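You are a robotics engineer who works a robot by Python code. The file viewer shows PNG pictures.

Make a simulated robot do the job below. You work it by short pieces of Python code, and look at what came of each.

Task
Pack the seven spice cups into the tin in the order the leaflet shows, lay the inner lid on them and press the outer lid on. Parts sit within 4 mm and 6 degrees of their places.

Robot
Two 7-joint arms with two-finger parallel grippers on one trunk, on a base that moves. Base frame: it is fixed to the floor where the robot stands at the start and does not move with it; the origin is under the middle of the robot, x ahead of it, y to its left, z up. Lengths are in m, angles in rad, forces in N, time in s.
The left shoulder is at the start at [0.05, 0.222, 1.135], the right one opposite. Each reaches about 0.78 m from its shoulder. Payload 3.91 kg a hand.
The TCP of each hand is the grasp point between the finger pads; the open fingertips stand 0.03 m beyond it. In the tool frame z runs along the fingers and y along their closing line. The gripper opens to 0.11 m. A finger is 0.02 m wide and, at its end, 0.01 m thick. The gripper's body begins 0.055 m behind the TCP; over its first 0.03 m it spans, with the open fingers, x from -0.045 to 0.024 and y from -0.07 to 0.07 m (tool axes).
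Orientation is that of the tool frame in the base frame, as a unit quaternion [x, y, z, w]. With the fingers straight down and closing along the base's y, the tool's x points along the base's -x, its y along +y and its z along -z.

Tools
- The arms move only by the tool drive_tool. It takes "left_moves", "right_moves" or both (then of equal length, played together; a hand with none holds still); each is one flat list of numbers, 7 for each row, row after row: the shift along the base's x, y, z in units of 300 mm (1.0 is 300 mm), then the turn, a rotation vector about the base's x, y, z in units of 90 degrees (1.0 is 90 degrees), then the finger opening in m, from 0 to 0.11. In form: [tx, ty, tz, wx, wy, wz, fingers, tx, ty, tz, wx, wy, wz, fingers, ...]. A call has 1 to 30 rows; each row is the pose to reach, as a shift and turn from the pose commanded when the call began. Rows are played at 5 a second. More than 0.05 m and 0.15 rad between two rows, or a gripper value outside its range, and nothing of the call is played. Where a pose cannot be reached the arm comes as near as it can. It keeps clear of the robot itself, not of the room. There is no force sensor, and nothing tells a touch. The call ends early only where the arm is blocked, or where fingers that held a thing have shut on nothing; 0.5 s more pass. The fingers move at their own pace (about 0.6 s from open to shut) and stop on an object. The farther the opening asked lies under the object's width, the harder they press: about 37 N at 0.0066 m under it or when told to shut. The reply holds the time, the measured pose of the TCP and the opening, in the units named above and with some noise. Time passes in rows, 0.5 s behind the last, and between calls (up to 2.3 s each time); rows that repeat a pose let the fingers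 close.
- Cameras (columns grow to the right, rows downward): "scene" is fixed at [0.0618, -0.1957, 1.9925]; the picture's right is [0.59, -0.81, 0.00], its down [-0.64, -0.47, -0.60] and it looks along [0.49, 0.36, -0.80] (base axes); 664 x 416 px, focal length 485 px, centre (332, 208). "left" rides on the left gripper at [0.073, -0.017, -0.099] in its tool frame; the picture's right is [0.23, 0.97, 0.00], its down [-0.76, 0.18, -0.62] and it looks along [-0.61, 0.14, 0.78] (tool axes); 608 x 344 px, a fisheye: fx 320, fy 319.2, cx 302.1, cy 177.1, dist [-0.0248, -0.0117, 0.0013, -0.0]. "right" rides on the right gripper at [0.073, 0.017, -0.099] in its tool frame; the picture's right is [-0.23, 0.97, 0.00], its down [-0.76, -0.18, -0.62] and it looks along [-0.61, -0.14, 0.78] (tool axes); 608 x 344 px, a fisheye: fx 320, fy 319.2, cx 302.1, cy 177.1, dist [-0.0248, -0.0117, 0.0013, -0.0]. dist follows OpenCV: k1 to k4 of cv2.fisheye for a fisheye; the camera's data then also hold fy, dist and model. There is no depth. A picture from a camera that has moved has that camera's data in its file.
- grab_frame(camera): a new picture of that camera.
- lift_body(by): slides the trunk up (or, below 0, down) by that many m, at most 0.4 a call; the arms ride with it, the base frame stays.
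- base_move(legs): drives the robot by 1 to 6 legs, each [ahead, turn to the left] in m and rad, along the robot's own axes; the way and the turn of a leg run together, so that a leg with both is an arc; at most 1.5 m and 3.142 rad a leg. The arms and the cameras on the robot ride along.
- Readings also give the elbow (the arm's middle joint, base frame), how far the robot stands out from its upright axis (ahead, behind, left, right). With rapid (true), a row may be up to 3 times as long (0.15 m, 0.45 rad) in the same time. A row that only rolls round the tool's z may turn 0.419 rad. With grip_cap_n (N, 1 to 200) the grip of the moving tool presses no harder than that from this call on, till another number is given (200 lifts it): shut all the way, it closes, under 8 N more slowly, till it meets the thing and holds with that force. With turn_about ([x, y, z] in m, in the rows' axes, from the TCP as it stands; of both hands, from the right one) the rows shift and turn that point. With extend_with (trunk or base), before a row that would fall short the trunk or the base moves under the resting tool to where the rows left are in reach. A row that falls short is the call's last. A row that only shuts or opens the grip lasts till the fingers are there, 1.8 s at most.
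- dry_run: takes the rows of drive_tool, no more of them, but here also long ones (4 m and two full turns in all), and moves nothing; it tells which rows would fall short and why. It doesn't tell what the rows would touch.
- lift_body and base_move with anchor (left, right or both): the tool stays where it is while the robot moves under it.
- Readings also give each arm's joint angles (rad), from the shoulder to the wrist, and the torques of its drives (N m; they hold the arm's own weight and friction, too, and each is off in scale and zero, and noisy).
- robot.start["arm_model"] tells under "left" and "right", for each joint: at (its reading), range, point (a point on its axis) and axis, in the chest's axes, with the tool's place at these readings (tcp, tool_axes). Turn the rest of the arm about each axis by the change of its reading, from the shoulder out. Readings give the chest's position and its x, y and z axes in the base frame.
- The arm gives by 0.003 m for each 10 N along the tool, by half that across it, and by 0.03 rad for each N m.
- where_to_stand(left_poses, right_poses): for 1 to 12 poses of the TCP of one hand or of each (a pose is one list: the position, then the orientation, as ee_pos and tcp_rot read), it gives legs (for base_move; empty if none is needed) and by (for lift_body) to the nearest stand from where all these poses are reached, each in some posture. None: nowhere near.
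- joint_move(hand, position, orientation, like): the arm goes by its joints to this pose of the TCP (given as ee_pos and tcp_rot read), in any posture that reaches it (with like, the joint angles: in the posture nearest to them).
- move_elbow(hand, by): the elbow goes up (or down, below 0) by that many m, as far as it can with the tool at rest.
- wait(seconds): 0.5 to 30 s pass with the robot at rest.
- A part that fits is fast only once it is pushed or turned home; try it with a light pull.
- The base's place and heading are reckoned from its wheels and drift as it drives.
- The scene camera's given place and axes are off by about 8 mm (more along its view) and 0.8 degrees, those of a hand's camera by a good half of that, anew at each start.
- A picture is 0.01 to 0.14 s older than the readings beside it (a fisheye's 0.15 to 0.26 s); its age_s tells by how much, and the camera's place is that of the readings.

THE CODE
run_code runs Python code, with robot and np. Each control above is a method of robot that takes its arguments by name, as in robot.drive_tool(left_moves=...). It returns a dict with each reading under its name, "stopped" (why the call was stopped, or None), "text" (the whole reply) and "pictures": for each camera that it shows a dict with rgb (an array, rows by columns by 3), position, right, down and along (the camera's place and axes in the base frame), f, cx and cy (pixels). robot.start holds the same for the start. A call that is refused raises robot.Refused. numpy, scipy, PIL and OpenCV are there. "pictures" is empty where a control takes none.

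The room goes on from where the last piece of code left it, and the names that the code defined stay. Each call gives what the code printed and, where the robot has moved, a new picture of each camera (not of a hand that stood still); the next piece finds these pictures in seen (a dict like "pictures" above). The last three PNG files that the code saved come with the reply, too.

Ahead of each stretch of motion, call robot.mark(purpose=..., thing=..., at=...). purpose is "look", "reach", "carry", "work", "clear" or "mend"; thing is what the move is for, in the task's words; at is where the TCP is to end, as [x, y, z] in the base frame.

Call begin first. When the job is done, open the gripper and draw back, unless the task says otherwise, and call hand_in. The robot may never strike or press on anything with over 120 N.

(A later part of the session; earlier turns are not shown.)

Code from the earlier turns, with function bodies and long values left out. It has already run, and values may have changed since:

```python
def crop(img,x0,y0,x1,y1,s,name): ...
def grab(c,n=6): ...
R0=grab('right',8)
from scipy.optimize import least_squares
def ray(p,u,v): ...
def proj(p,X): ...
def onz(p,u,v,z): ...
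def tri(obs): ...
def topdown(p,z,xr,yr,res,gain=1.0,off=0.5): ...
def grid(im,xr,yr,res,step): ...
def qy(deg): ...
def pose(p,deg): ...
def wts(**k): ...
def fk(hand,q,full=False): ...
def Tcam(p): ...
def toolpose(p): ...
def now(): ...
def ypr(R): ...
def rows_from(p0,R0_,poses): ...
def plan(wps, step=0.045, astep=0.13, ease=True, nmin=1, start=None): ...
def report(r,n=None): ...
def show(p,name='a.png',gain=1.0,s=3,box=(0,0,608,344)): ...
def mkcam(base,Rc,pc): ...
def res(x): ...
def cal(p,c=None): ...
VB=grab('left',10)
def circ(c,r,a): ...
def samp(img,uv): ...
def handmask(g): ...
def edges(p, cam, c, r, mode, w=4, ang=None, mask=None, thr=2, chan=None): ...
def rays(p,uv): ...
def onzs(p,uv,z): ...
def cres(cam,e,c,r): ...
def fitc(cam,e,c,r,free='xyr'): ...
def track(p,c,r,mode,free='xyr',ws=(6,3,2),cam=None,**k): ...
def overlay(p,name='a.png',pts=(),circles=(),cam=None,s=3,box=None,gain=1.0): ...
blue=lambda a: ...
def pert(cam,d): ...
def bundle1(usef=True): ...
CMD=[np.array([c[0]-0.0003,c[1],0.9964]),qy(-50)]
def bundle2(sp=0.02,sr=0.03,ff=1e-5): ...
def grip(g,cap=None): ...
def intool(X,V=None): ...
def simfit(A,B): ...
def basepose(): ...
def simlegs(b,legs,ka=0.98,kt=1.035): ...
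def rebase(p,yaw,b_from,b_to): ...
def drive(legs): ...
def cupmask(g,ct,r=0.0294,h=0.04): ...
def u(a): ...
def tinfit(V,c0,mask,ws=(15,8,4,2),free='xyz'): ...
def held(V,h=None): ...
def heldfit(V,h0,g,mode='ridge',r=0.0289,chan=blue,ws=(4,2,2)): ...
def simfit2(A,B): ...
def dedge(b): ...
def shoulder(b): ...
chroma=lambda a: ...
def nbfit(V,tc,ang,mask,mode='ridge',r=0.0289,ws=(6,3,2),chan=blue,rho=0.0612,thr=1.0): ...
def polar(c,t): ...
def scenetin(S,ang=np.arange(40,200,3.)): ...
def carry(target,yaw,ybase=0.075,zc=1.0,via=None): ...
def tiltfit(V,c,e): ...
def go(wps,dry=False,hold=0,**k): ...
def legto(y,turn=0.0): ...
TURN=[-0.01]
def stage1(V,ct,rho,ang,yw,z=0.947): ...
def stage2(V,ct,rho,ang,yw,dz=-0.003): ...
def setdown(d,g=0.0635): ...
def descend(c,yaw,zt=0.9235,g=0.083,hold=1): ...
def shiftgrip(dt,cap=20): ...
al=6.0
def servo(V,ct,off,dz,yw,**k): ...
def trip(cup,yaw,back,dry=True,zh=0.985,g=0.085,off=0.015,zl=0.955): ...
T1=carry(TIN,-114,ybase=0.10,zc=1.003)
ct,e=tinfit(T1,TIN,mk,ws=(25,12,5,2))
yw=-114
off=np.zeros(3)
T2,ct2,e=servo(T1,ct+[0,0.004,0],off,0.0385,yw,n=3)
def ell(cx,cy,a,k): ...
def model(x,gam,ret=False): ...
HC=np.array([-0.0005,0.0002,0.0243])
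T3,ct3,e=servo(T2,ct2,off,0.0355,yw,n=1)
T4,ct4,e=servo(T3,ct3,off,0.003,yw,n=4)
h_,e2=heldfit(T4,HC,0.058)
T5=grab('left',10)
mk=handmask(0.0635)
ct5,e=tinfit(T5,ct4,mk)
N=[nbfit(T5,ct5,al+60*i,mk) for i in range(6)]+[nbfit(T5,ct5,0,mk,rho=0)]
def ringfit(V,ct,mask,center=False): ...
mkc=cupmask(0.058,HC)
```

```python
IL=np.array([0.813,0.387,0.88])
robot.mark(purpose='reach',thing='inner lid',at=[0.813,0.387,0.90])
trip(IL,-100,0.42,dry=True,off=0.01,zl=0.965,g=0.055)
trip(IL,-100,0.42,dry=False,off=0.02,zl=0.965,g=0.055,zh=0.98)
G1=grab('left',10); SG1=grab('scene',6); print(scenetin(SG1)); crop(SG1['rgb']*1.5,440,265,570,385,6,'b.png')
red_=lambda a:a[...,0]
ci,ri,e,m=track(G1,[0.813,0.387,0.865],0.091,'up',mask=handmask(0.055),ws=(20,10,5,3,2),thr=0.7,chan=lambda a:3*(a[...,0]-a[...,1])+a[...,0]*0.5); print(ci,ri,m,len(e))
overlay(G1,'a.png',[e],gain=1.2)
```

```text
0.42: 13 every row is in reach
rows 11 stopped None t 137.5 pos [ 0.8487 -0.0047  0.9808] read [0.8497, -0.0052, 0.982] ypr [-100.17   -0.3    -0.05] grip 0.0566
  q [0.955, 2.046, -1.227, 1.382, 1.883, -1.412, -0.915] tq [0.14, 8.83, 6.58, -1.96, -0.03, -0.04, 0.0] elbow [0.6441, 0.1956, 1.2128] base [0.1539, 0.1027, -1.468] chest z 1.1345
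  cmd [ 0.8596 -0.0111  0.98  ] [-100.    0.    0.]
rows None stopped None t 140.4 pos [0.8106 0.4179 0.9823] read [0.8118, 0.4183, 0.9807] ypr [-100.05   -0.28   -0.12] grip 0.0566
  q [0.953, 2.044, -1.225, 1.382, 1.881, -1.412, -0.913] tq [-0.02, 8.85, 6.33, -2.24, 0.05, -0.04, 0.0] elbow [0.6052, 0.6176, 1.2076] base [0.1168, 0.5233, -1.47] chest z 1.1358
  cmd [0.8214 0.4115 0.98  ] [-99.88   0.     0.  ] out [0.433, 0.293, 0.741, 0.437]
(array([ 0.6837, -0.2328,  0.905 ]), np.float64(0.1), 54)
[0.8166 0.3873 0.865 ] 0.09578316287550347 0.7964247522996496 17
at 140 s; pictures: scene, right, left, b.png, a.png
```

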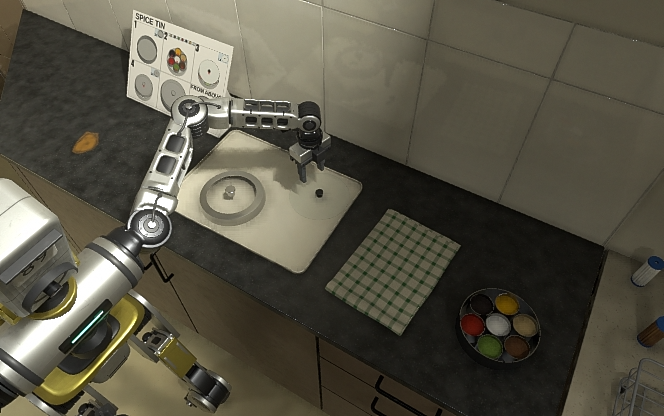

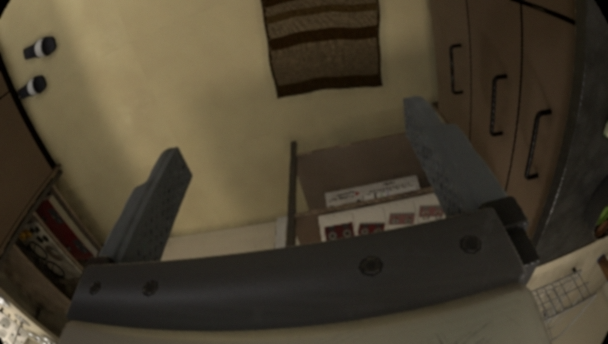

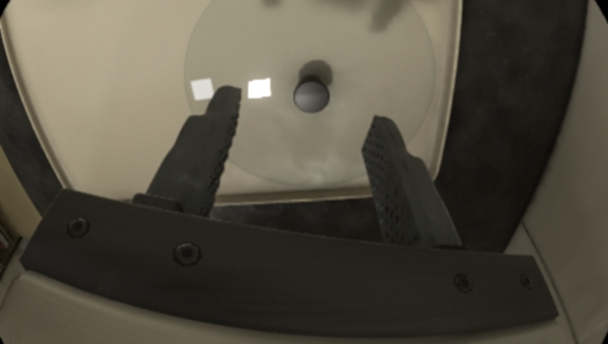

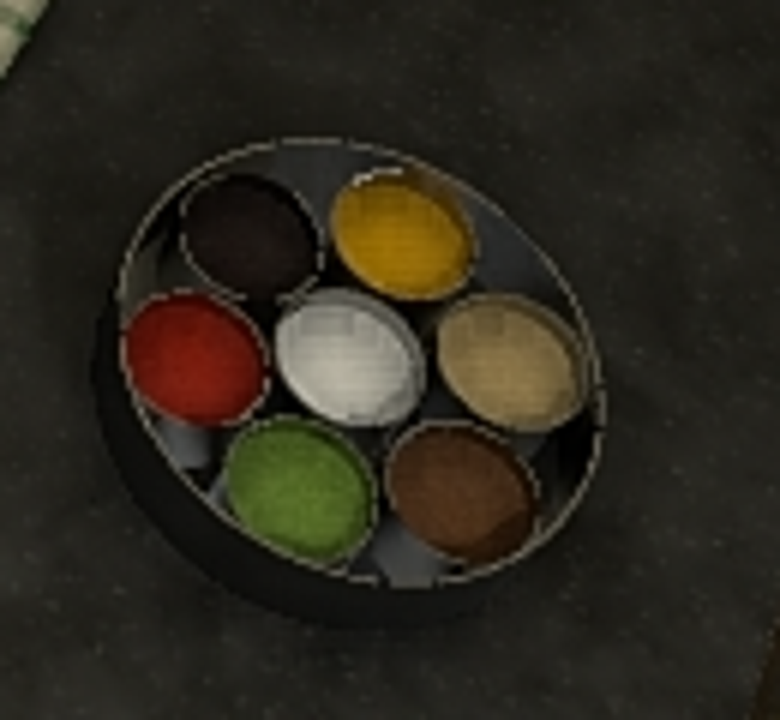

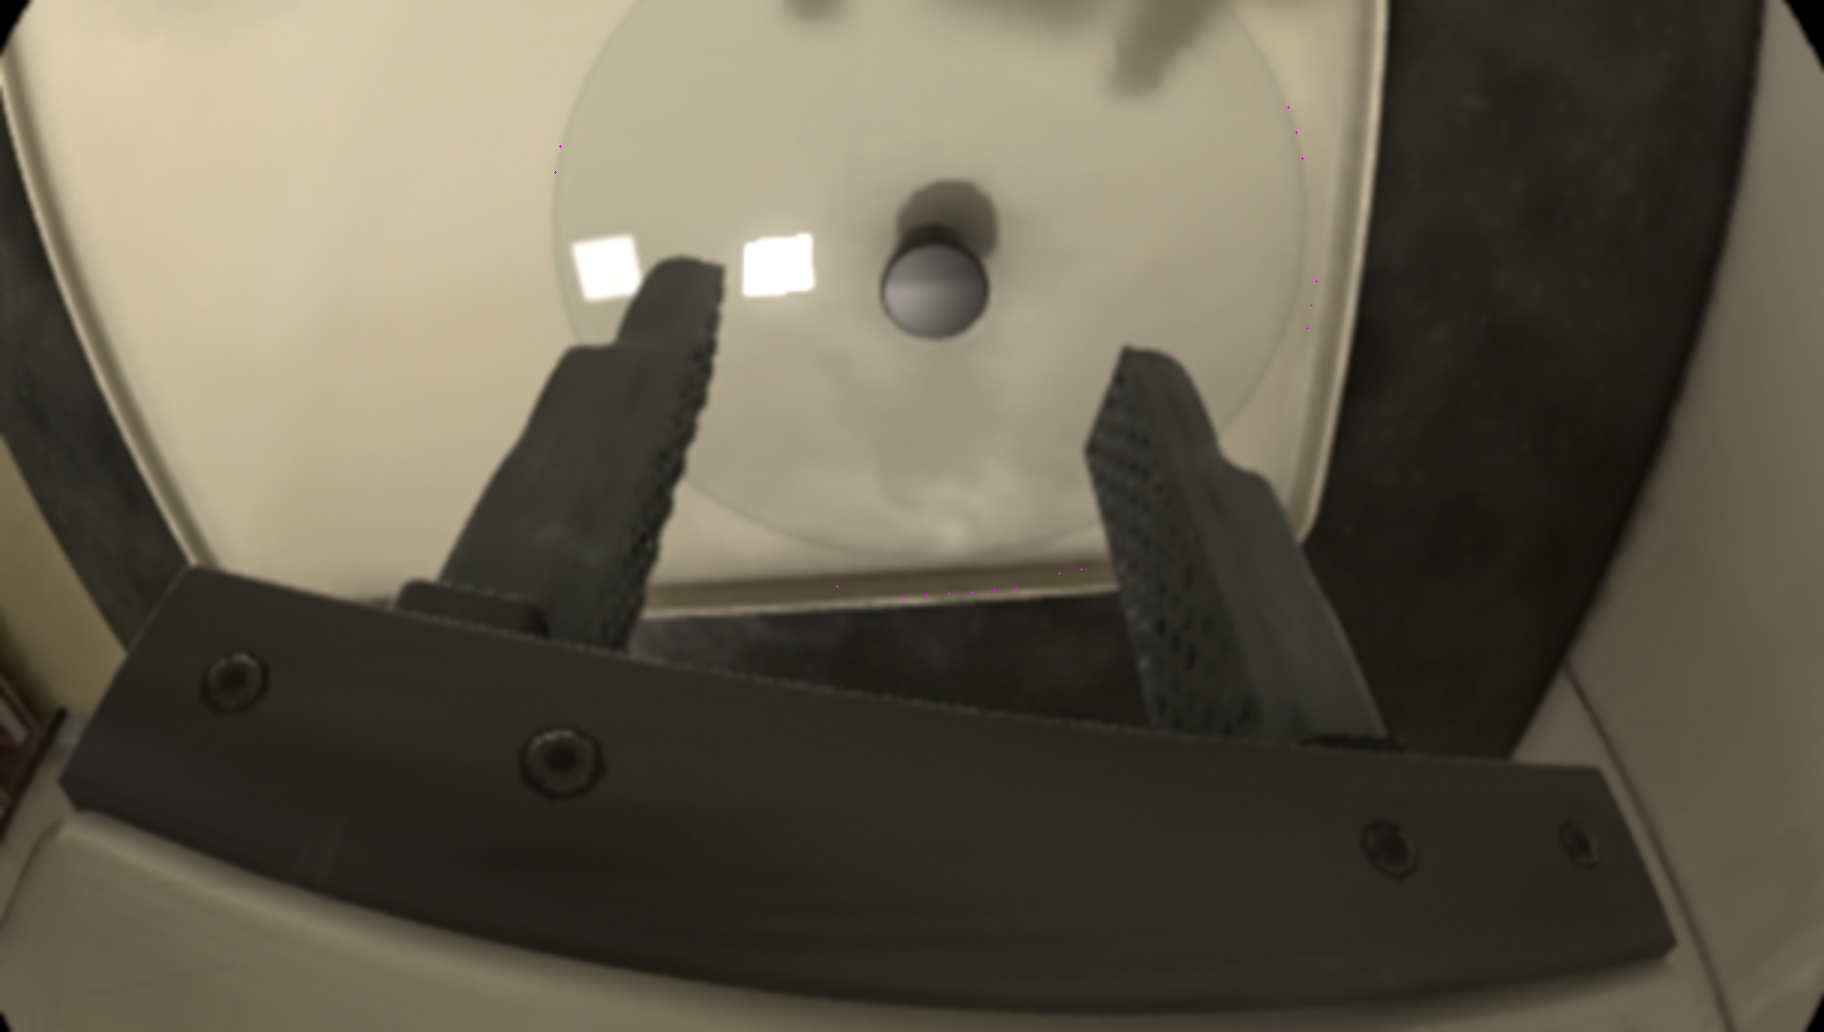

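```python
cam=cal(G1)
pts=np.array([(630,5),(575,100),(553,215),(574,340),(720,500),(850,550),(1080,535),(1230,430),(1306,240),(1285,95),(1237,5)])/3
ci,ri,f=fitc(cam,pts,[0.815,0.395,0.8645],0.09); print(ci,ri,f)
ci,ri,e,m=track(G1,ci,ri,'valley',mask=handmask(0.055),ws=(3,2),thr=0.4,chan=red_,ang=np.arange(0,360,2.)); print(ci,ri,m,len(e))
ck,rk,e2,m=track(G1,onz(cam,935/3,289/3,0.882),0.011,'up',ws=(3,2),thr=3,ang=np.arange(160,400,4.)); print(ck,rk,m,len(e2))
ck2,rk2,f=fitc(cam,e2,[ci[0],ci[1],0.882],0.011,'zr'); print(ck2,rk2,np.std(f))
overlay(G1,'a.png',[e,e2],gain=1.2,circles=[(ck2,rk2)])
crop(R0['rgb']*1.5,560,195,595,225,25,'b.png'); crop(VB['rgb']*1.5,175,145,230,195,16,'c.png')
```

```text
[0.816  0.3967 0.8645] 0.09224249384617823 [ 0.5241 -0.1076 -0.4644  0.4706 -1.4613 -1.5328  0.2001  0.1327 -1.0286 -0.1277  1.6689]
[0.8158 0.3972 0.8645] 0.09093399296726805 0.11435133736845854 91
[0.8157 0.3971 0.882 ] 0.012006453692089287 0.09783008904116888 60
[0.8158 0.3972 0.8821] 0.011995011084425388 0.13117365866793793
at 140 s; pictures: a.png, b.png, c.png
```

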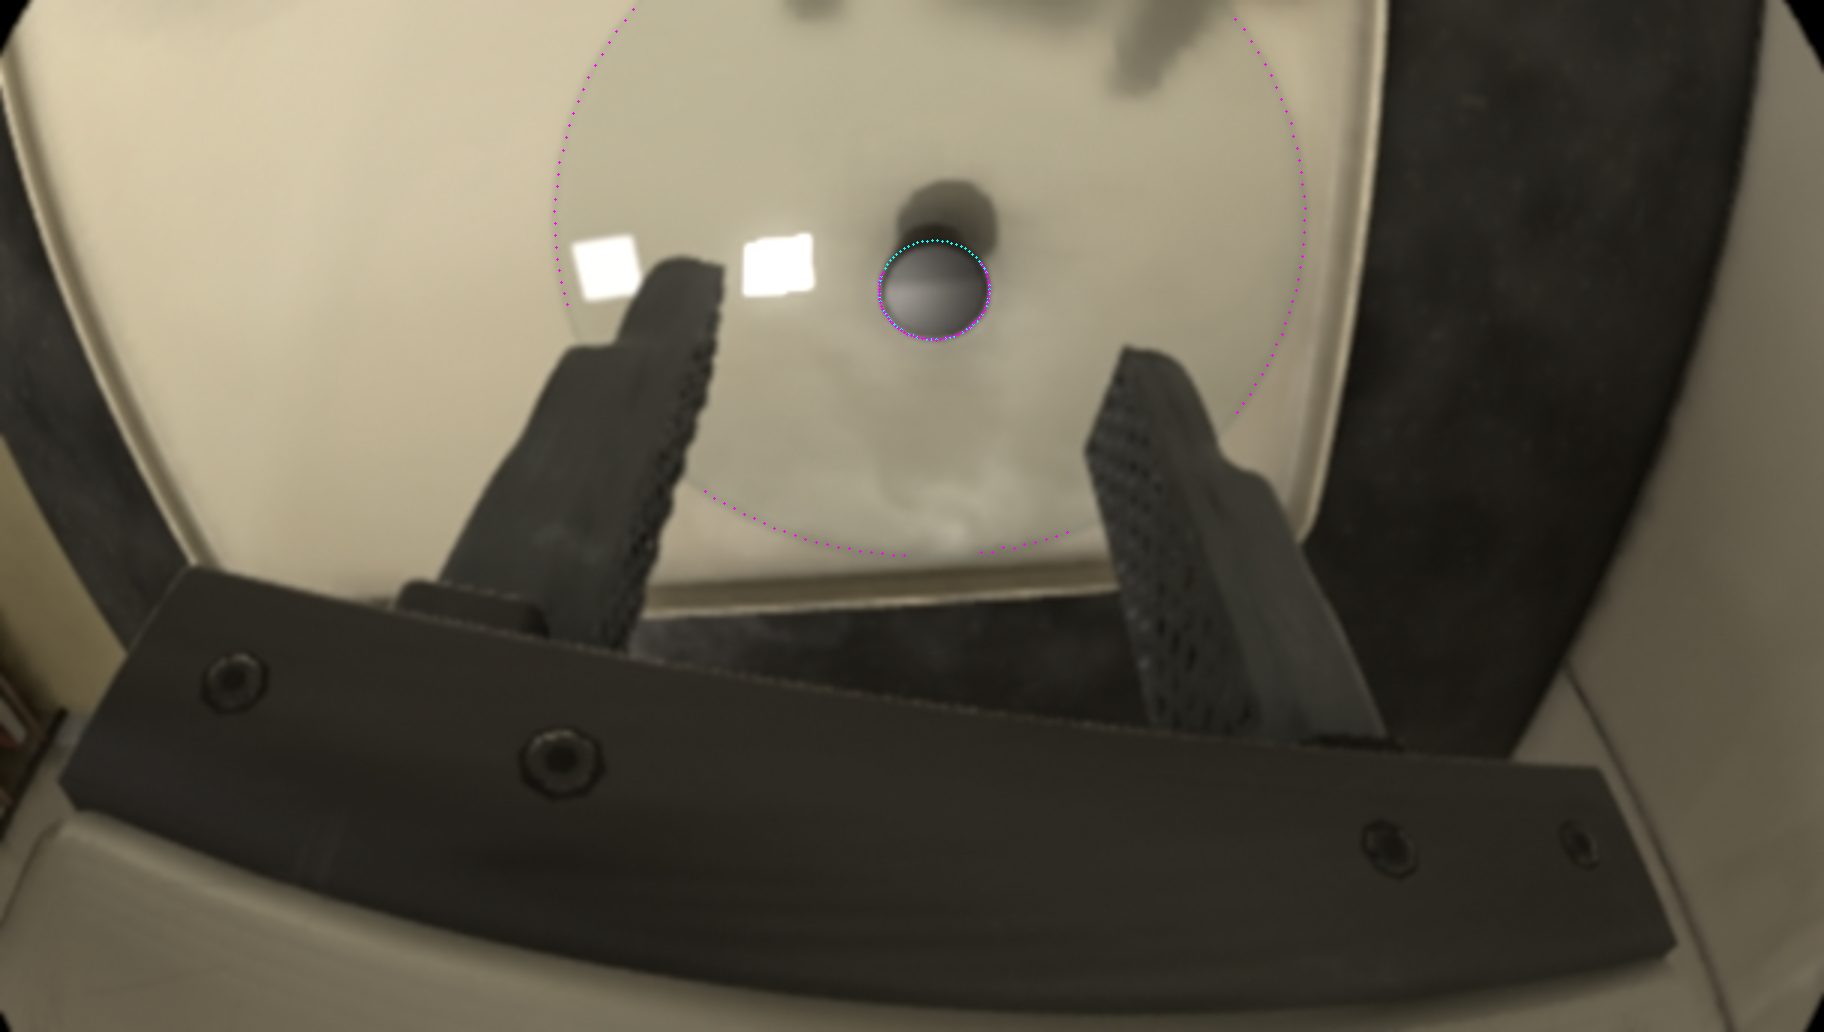

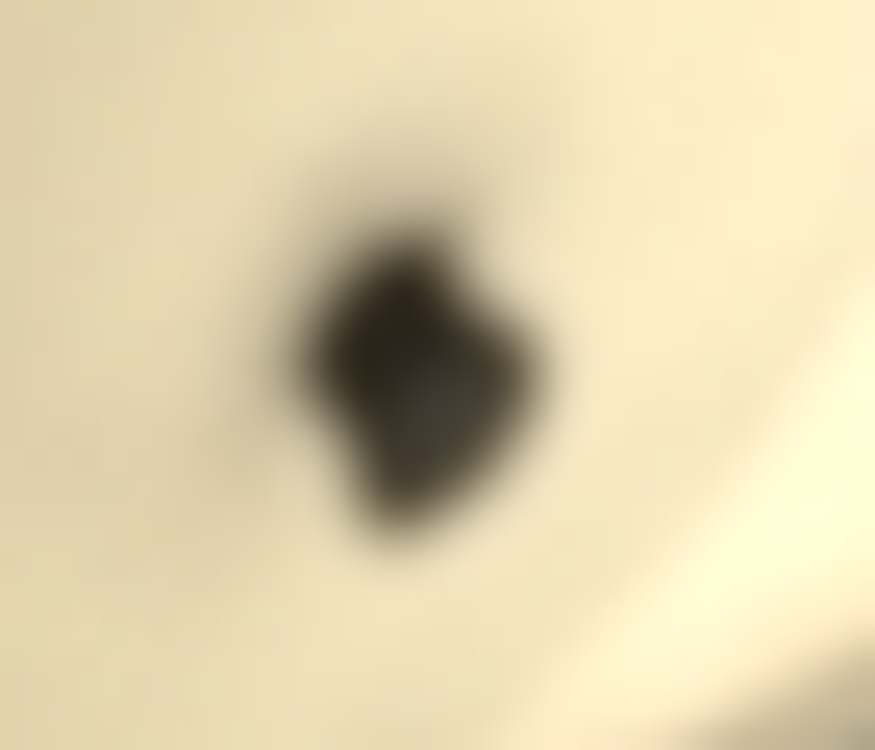

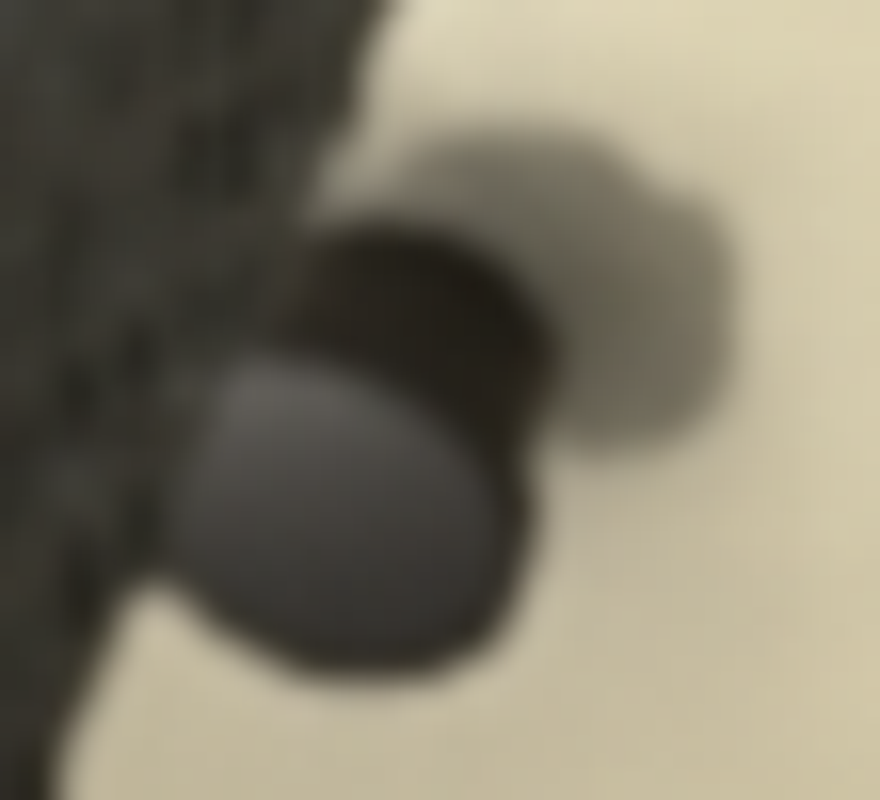

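```python
G2=descend(ck+[0,-0.003,0],-100,zt=0.903,g=0.055)
cam=cal(G2)
ck2,rk2,e2,m=track(G2,ck+[0,-0.003,0],0.012,'up',ws=(15,8,4,2),thr=3,ang=np.arange(160,400,4.),free='xy'); 
ck2,rk2,e2,m=track(G2,ck2,0.012,'up',ws=(3,2),thr=3,ang=np.arange(170,390,4.)); print(intool(ck2),rk2,m,len(e2))
ci2,ri2,e,m=track(G2,[ck2[0],ck2[1],0.8645],0.0909,'valley',mask=handmask(0.055),ws=(6,3,2),thr=0.4,chan=red_,ang=np.arange(0,360,2.),free='xyz'); print(intool(ci2),ci2,m,len(e))
overlay(G2,'a.png',[e,e2],gain=1.2)
```

```text
rows 5 stopped None t 142.1 pos [0.8146 0.3941 0.9043] read [0.8139, 0.3948, 0.9044] ypr [-100.05   -0.33   -0.12] grip 0.0566
  q [0.941, 1.911, -1.389, 1.335, 1.883, -1.218, -0.89] tq [1.05, 9.05, 6.19, -2.75, -0.02, -0.09, 0.03] elbow [0.6235, 0.5887, 1.1876] base [0.1168, 0.5238, -1.47] chest z 1.1358
  cmd [0.8255 0.3884 0.903 ] [-100.    0.    0.]
[0.001  0.0025 0.0223] 0.011693830209959117 0.08472862559056116 55
[0.0013 0.0022 0.0391] [0.8169 0.3948 0.8652] 0.1992025888939302 62
at 142 s; pictures: scene, left, a.png
```

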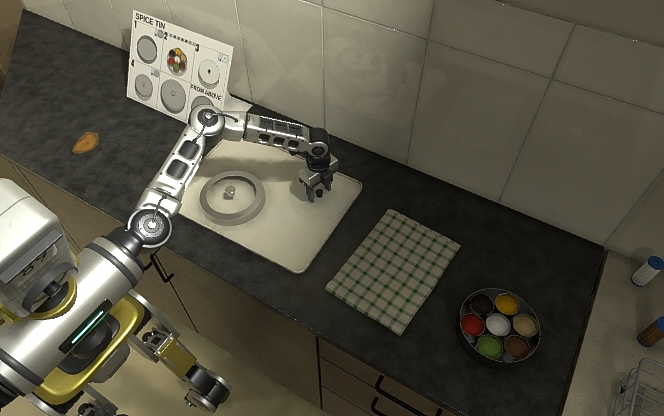

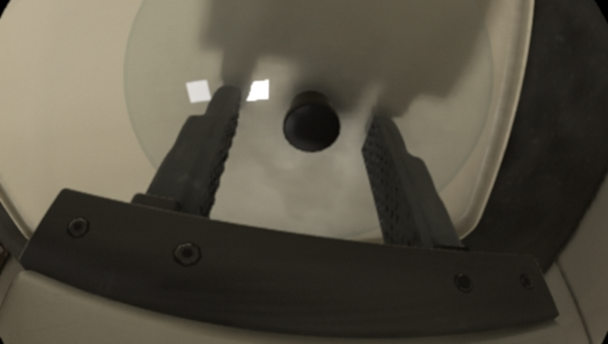

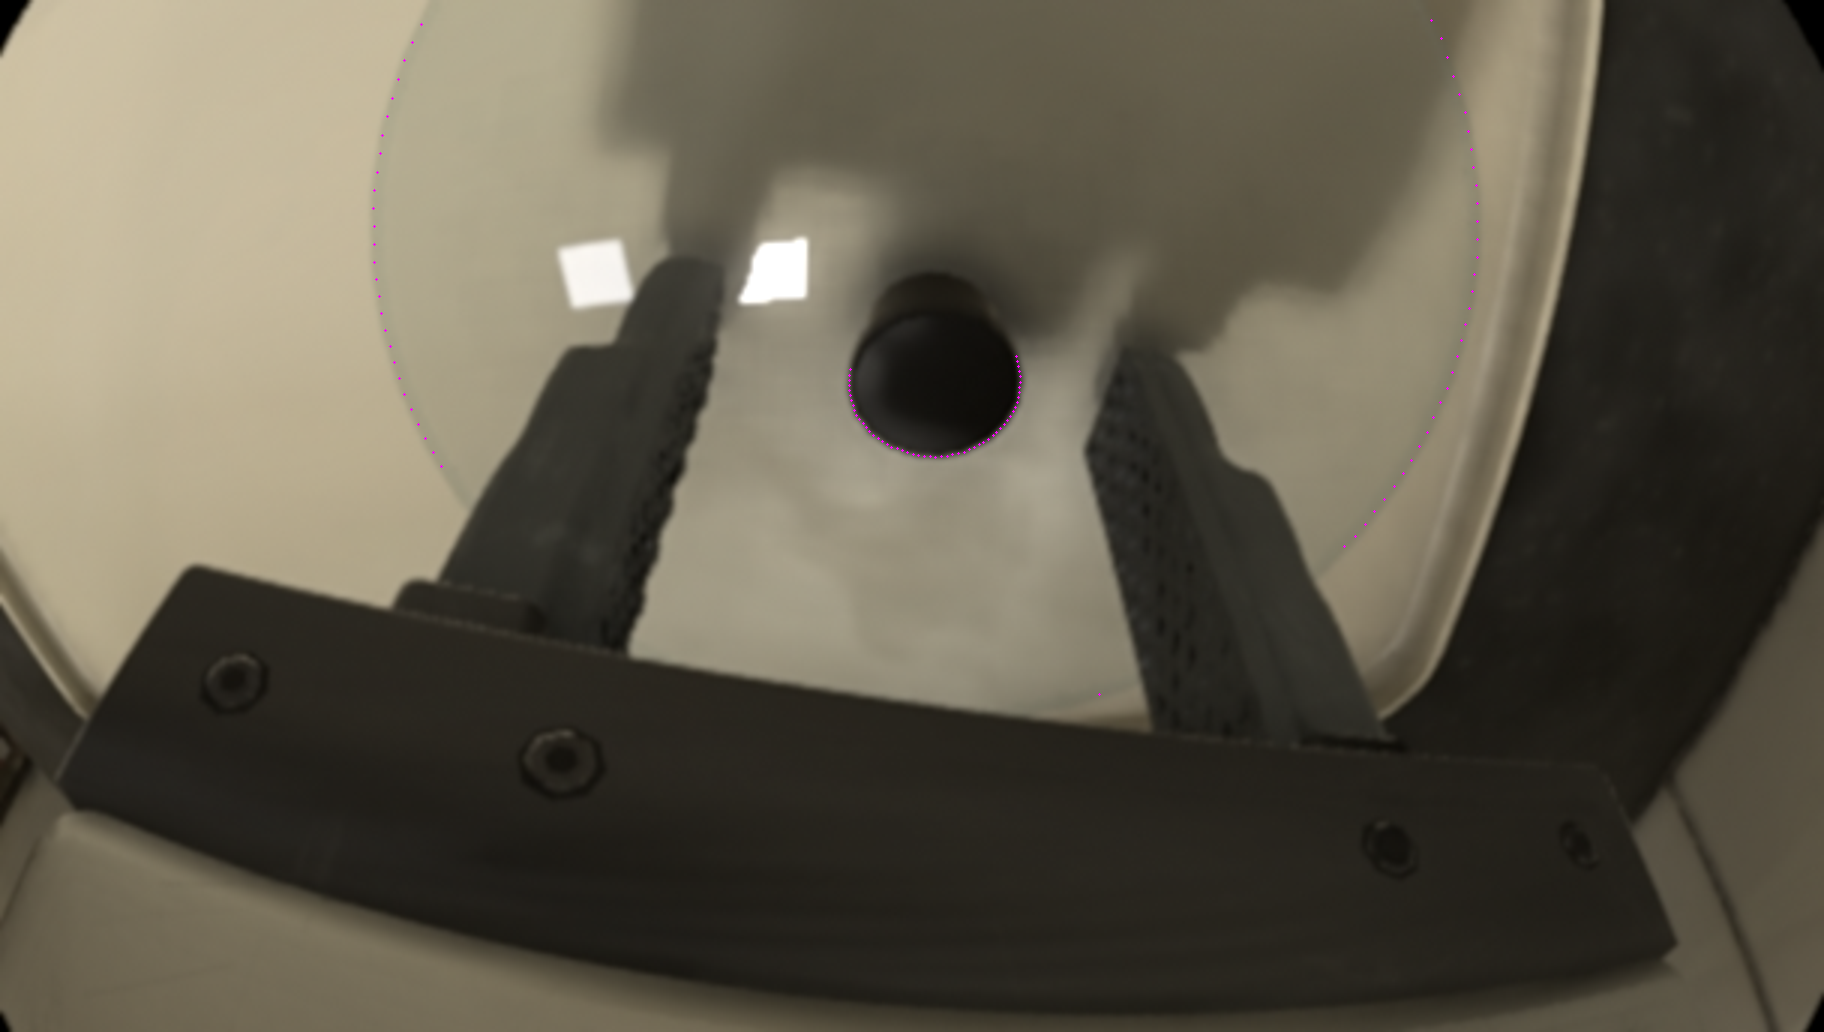

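```python
r=shiftgrip([0.001,0.002,0.0035],25)
G3=grab('left',10)
ck3,rk3,e2,m=track(G3,held(G3,[0,0,0.019]),0.0117,'up',ws=(6,3,2),thr=3,ang=np.arange(205,335,4.),free='xy'); print(intool(ck3),rk3,m,len(e2))
ci3,ri3,e,m=track(G3,[ck3[0],ck3[1],0.865],0.0909,'valley',mask=handmask(0.023),ws=(6,3,2),thr=0.4,chan=red_,ang=np.arange(0,360,1.5),free='xyz'); print(intool(ci3),ci3,m,len(e))
overlay(G3,'a.png',[e,e2],gain=1.2); eLid=e; HL=intool(ci3)
```

```text
rows 2 stopped None t 143.9 pos [0.8172 0.3955 0.9002] read [0.8171, 0.3957, 0.9011] ypr [-99.96  -0.29  -0.13] grip 0.0227
  q [0.941, 1.902, -1.398, 1.318, 1.888, -1.213, -0.901] tq [1.68, 9.21, 6.02, -2.61, 0.09, -0.14, -0.04] elbow [0.6222, 0.5872, 1.1822] base [0.1168, 0.5238, -1.47] chest z 1.1358
[0.0012 0.0001 0.019 ] 0.0117 0.10064791655253946 32
[ 0.0012 -0.0001  0.036 ] [0.8171 0.3966 0.8643] 0.1807511313768468 105
at 144 s; pictures: scene, left, a.png
```

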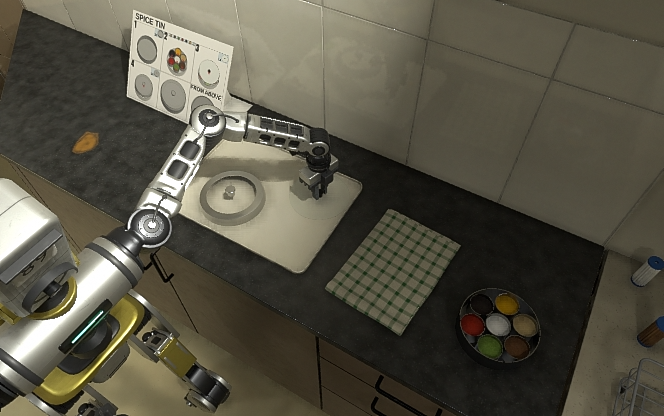

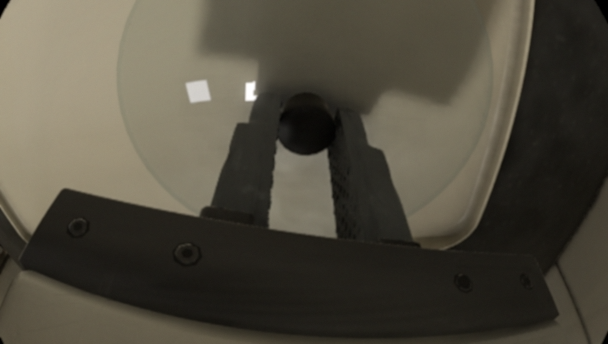

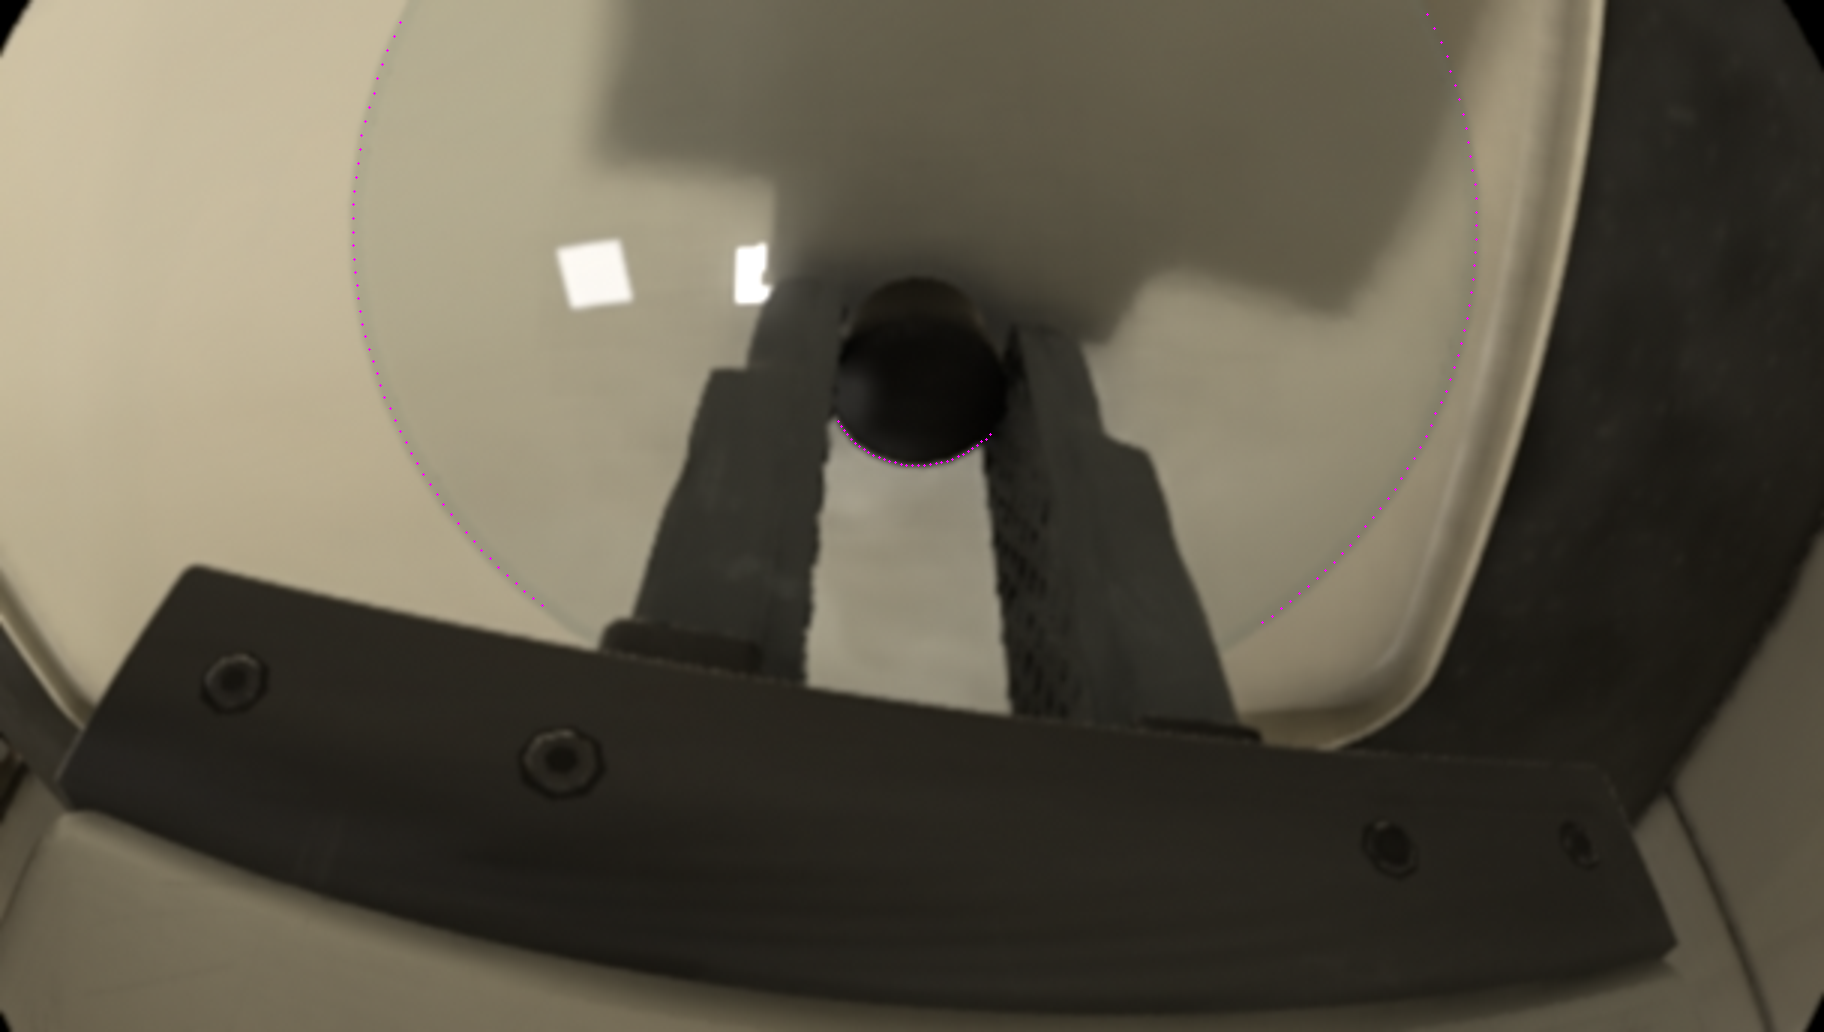

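```python
TIN=np.array([0.734,-0.213,0.9115]); TURN[0]=-0.005
robot.mark(purpose='carry',thing='inner lid',at=[0.734,-0.213,0.941])
T1=carry(TIN+[0.008,-0.005,0],-100,ybase=0.10,zc=0.985)
mk=handmask(0.023)
ct,e=tinfit(T1,TIN,mk,ws=(25,12,5,2)); HC=HL.copy(); print(polar(held(T1),ct))
overlay(T1,'a.png',[e],gain=1.5,circles=[(held(T1),0.0909)])
```

```text
[[0.425962034294107, -0.005]] [ 0.1586  0.0999 -1.4752]
rows 8 stopped None t 146.1 pos [0.6917 0.2132 0.9866] read [0.6921, 0.2132, 0.986] ypr [-99.94  -0.24  -0.03] grip 0.0227
  q [0.92, 1.511, -0.747, 1.524, 1.529, -1.738, -0.281] tq [6.41, 8.92, 6.84, -0.14, 0.15, 0.08, -0.07] elbow [0.6413, 0.4939, 1.1286] base [0.1168, 0.5238, -1.47] chest z 1.1358
  cmd [0.7019 0.2089 0.985 ] [-99.7   0.    0. ]
rows None stopped None t 149.0 pos [ 0.7336 -0.2196  0.987 ] read [0.7339, -0.2196, 0.9868] ypr [-100.37   -0.27   -0.01] grip 0.0227
  q [0.92, 1.513, -0.747, 1.524, 1.529, -1.738, -0.283] tq [6.71, 8.37, 7.15, -0.13, 0.02, -0.11, -0.03] elbow [0.6838, 0.0631, 1.1291] base [0.1563, 0.0981, -1.475] chest z 1.1352
  cmd [ 0.7438 -0.2239  0.985 ] [-100.13    0.      0.  ] out [0.433, 0.293, 0.601, 0.437]
tin [ 0.737  -0.213   0.9119] 0.094 0.11 113
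(0.0064, -121.2, 0.0392)
at 149 s; pictures: scene, right, left, a.png
```

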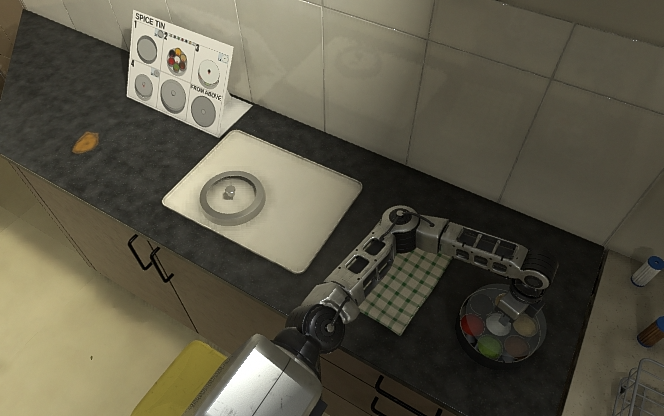

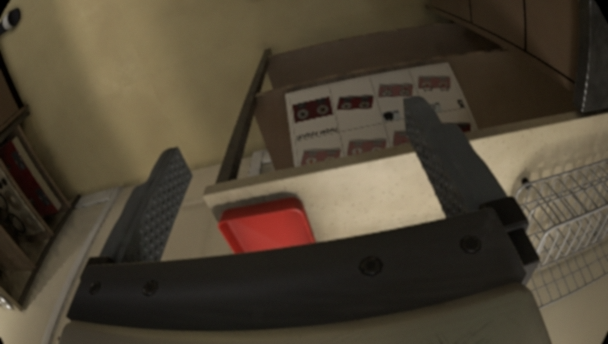

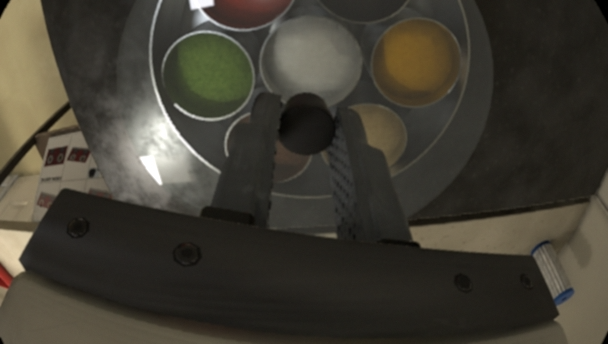

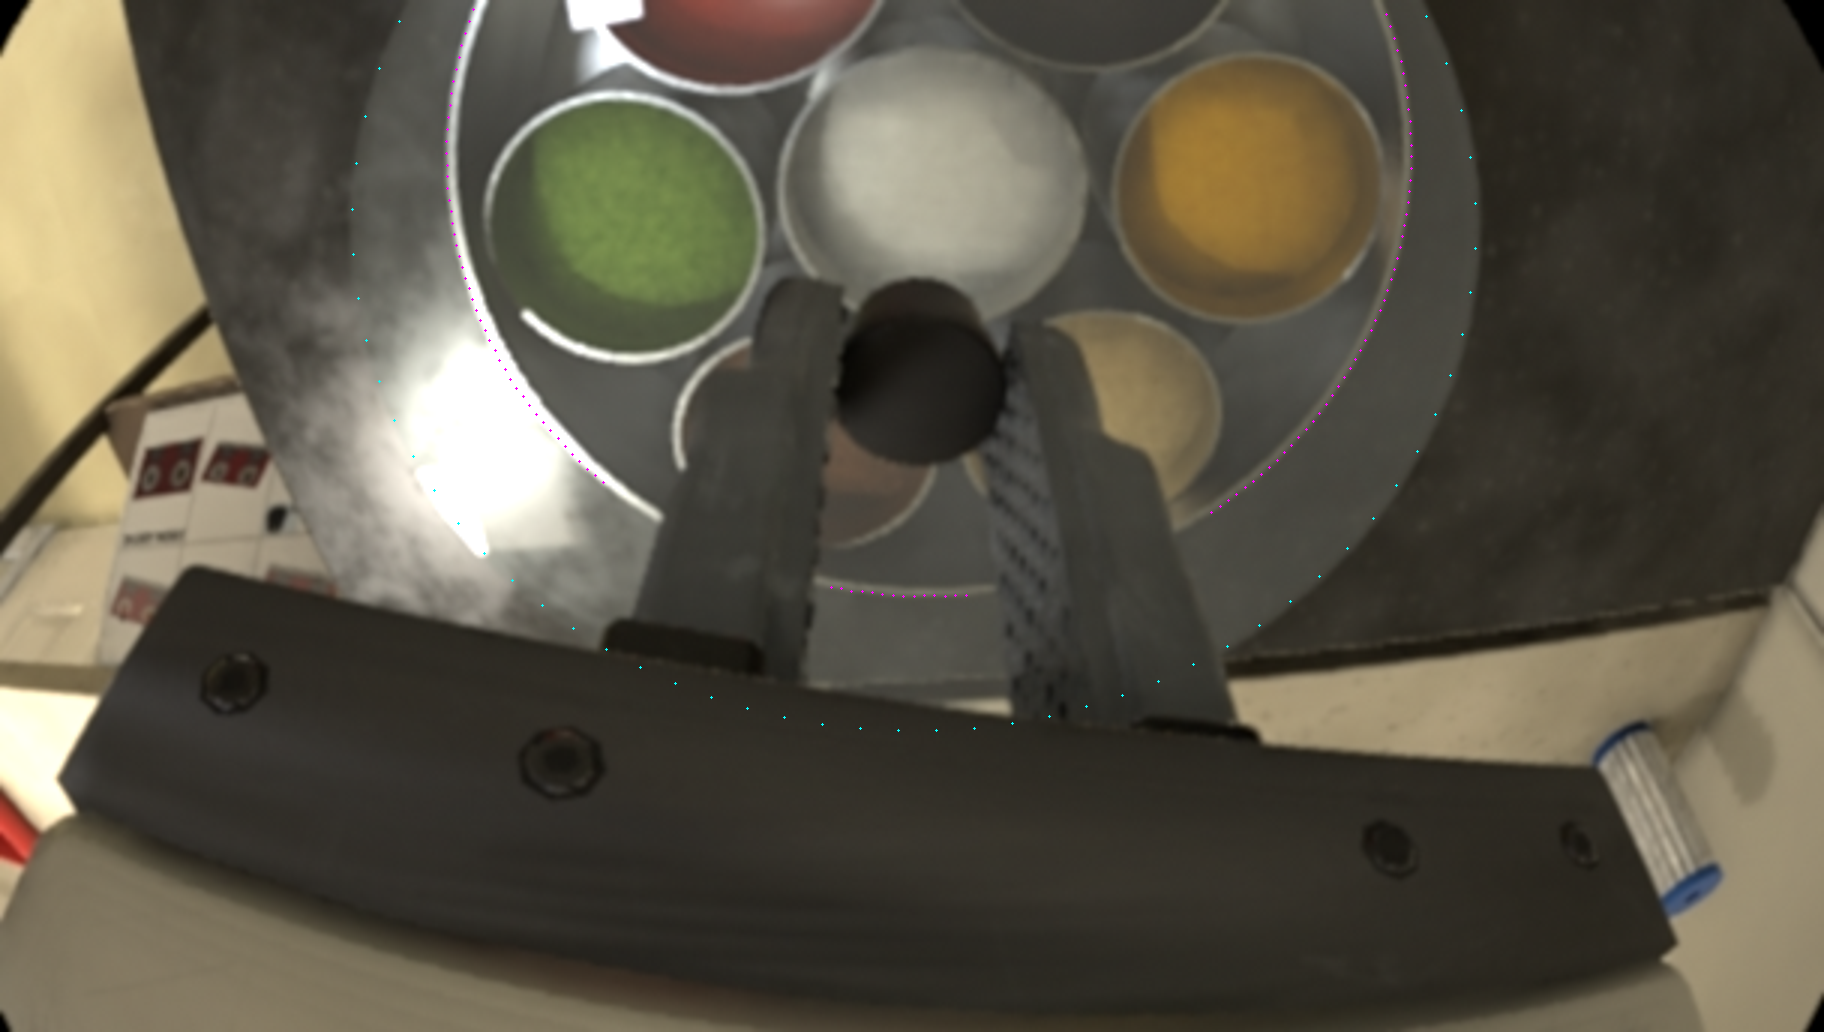

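```python
yw=-100
cl,rl,e2,m=track(T1,held(T1),0.0912,'down',mask=mk,ws=(3,2),thr=1.5,ang=np.arange(0,360,1.5)); print(intool(cl,T1),rl,m,len(e2))
T2,ct2,e=servo(T1,ct,off,0.012,yw,n=3)
def tinridge(V,c,mask):
    c_,r_,e,m=track(V,c,0.093,'ridge',free='xyz',ws=(3,2),mask=mask,ang=np.arange(0,360,1.5),thr=2); print('  ridge tin',c_,round(m,2),len(e),'held off',held(V)-c_); return c_,e
ct2r,er=tinridge(T2,ct2,mk)
overlay(T2,'a.png',[e,er],gain=1.5,circles=[(held(T2),0.0909)])
```

```text
[0.0008 0.0001 0.036 ] 0.09177427272953066 0.13522503898698743 87
move [ 0.0033  0.0055 -0.0272]
rows 4 stopped None t 150.4 pos [ 0.7362 -0.2133  0.9599] read [0.7373, -0.2135, 0.9601] ypr [-100.25   -0.26   -0.16] grip 0.0227
  q [0.85, 1.557, -0.794, 1.545, 1.562, -1.623, -0.29] tq [6.06, 9.7, 6.88, -0.16, 0.16, 0.08, -0.04] elbow [0.6836, 0.0721, 1.1325] base [0.1603, 0.0945, -1.473] chest z 1.1352
  cmd [ 0.7471 -0.2185  0.9578] [-100.    0.    0.]
tin [ 0.7373 -0.212   0.9111] 0.094 0.19 99
HELD (0.0011, -170.9, 0.0128) [-0.0011 -0.0002]
  ridge tin [ 0.7374 -0.2116  0.911 ] 0.11 104 held off [-0.0012 -0.0006  0.0129]
at 150 s; pictures: scene, left, a.png
```

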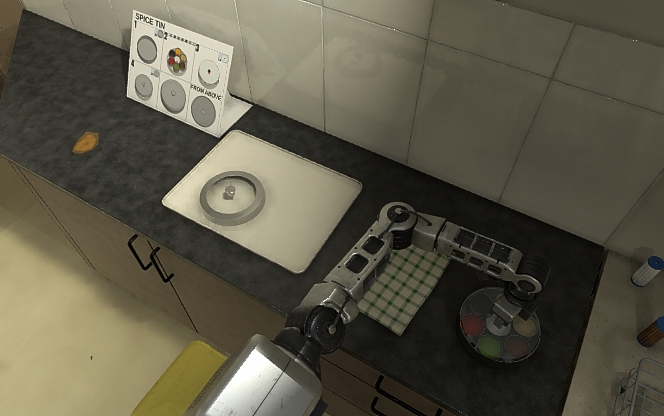

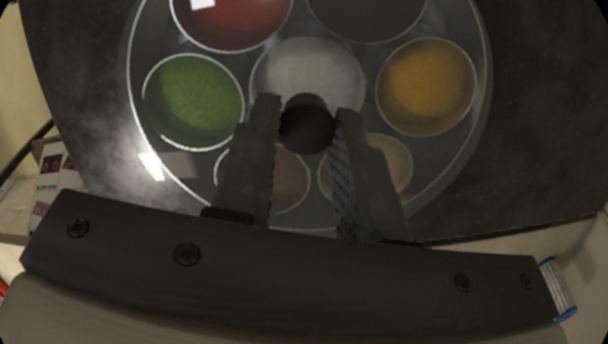

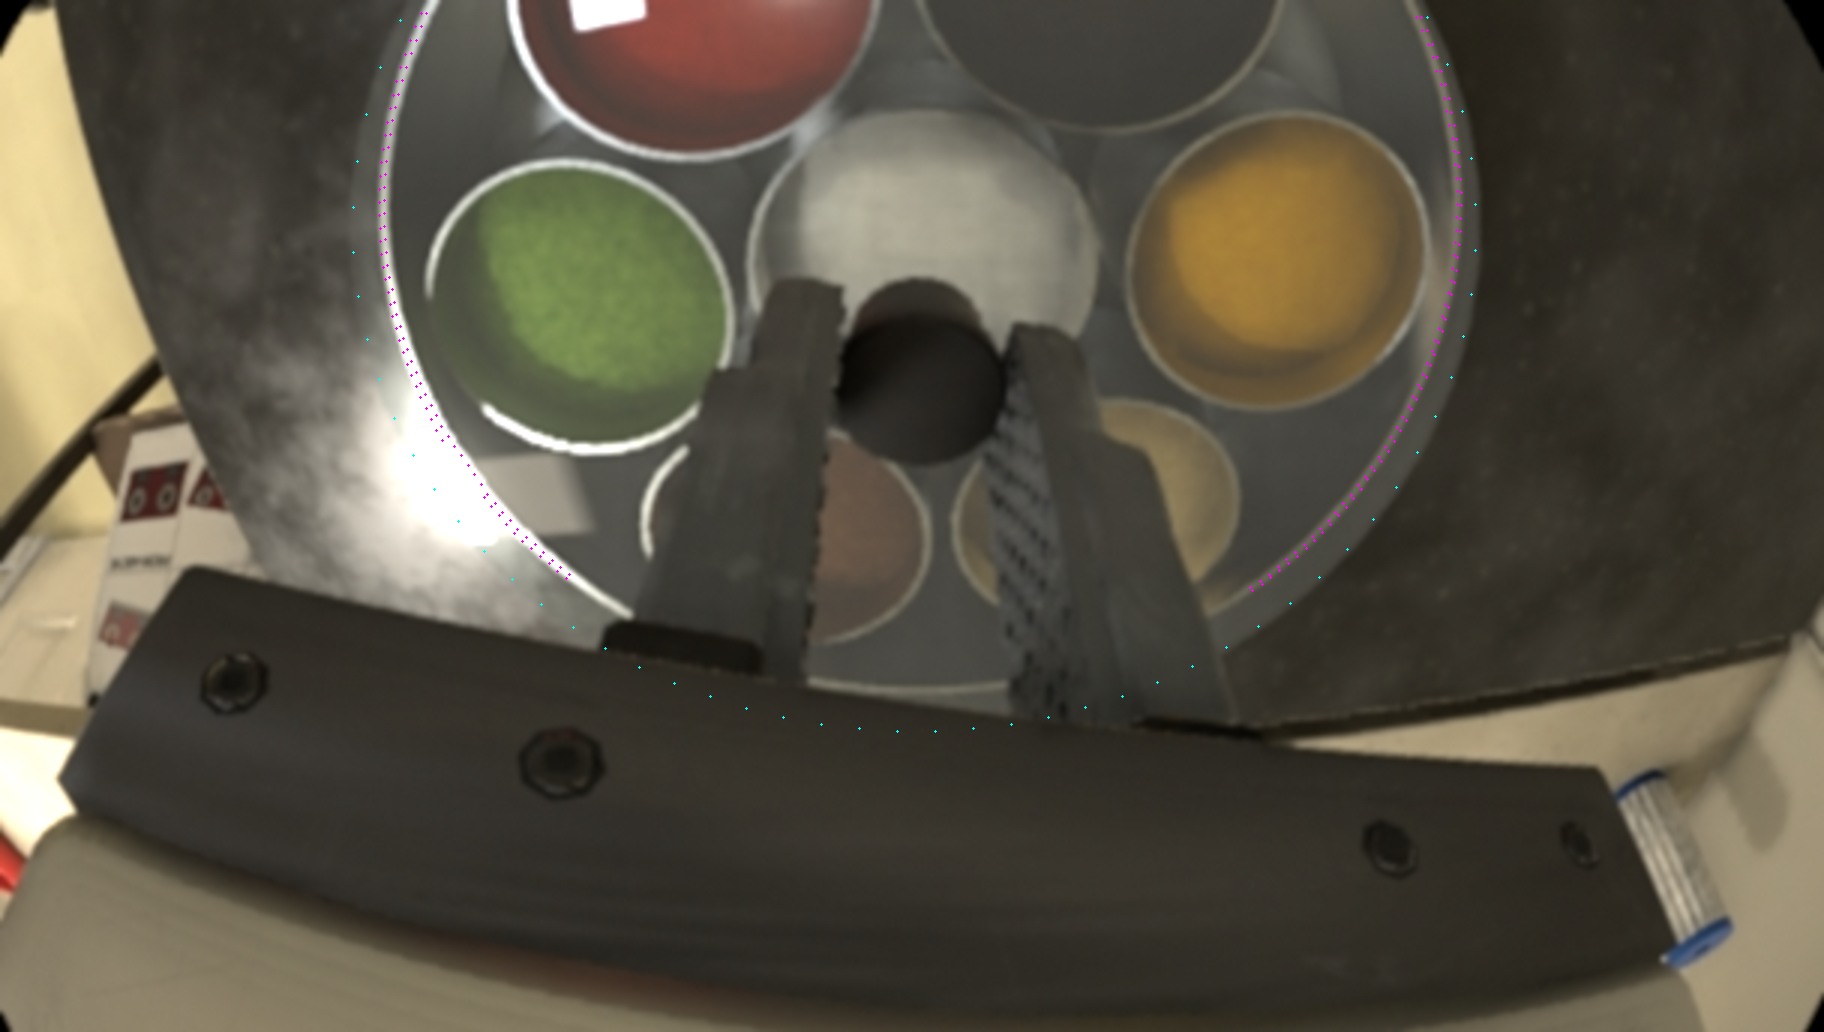

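```python
HC=np.array([0.001,0.0,0.036])
REL=[nbfit(T2,ct2r,6+60*i,mk,rho=0.0626,thr=2)[0]-ct2r for i in range(6)]
def ringtrack(V,c0,mask,ws=(8,4,2),thr=2):
    cam=cal(V); c_=np.array(c0,float)
    for w in ws:
        E=[edges(V,cam,c_+d,0.0289,'ridge',w,ang=np.arange(0,360,2.),mask=mask,thr=thr,chan=blue) for d in REL]
        s=least_squares(lambda x:np.concatenate([cres(cam,e,x+d,0.0289) for e,d in zip(E,REL) if len(e)]),c_,x_scale=0.001,loss='cauchy',f_scale=0.4); c_=s.x
    print('  ring',c_,np.median(abs(s.fun)).round(2),len(s.fun)); return c_,np.vstack(E)
cr2,_=ringtrack(T2,ct2r,mk); BIAS=ct2r-cr2; print(BIAS)
d=ct2r+[0,0,0.0045]-held(T2); print(d)
go([(CMD[0]+d*[1,1,0.5],yw,0),(CMD[0]+d,yw,0)],nmin=2,hold=1)
T3=grab('left',10); cr3,e=ringtrack(T3,cr2,mk); ct3=cr3+BIAS; print('off',held(T3)-ct3); tinridge(T3,ct3,mk)
overlay(T3,'a.png',[e],gain=1.5)
```

```text
nb (0.0635, 5.8, -0.0078) 0.3 180
  nb (0.0615, 66.4, -0.0078) 0.1 68
  nb (0.0623, 127.0, -0.0078) 0.1 84
  nb (0.0621, -172.6, -0.0078) 0.1 130
  nb (0.0638, -113.3, -0.0078) 0.08 64
  nb (0.0638, -53.9, -0.0078) 0.2 74
  ring [ 0.7374 -0.2117  0.9107] 0.1 600
[0.     0.0001 0.0003]
[ 0.0011  0.0008 -0.0084]
rows 3 stopped None t 151.2 pos [ 0.7376 -0.212   0.9511] read [0.7379, -0.2136, 0.952] ypr [-100.2    -0.23   -0.15] grip 0.0227
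  q [0.834, 1.56, -0.806, 1.545, 1.566, -1.595, -0.293] tq [6.17, 10.04, 6.77, -0.07, 0.15, 0.09, -0.06] elbow [0.6823, 0.0722, 1.1339] base [0.1603, 0.0945, -1.473] chest z 1.1352
  cmd [ 0.7482 -0.2176  0.9494] [-100.    0.    0.]
  ring [ 0.7376 -0.2127  0.9086] 0.2 603
off [0.0001 0.0014 0.0062]
  ridge tin [ 0.7376 -0.2127  0.9088] 0.11 97 held off [0.0001 0.0015 0.0063]
at 151 s; pictures: scene, left, a.png
```

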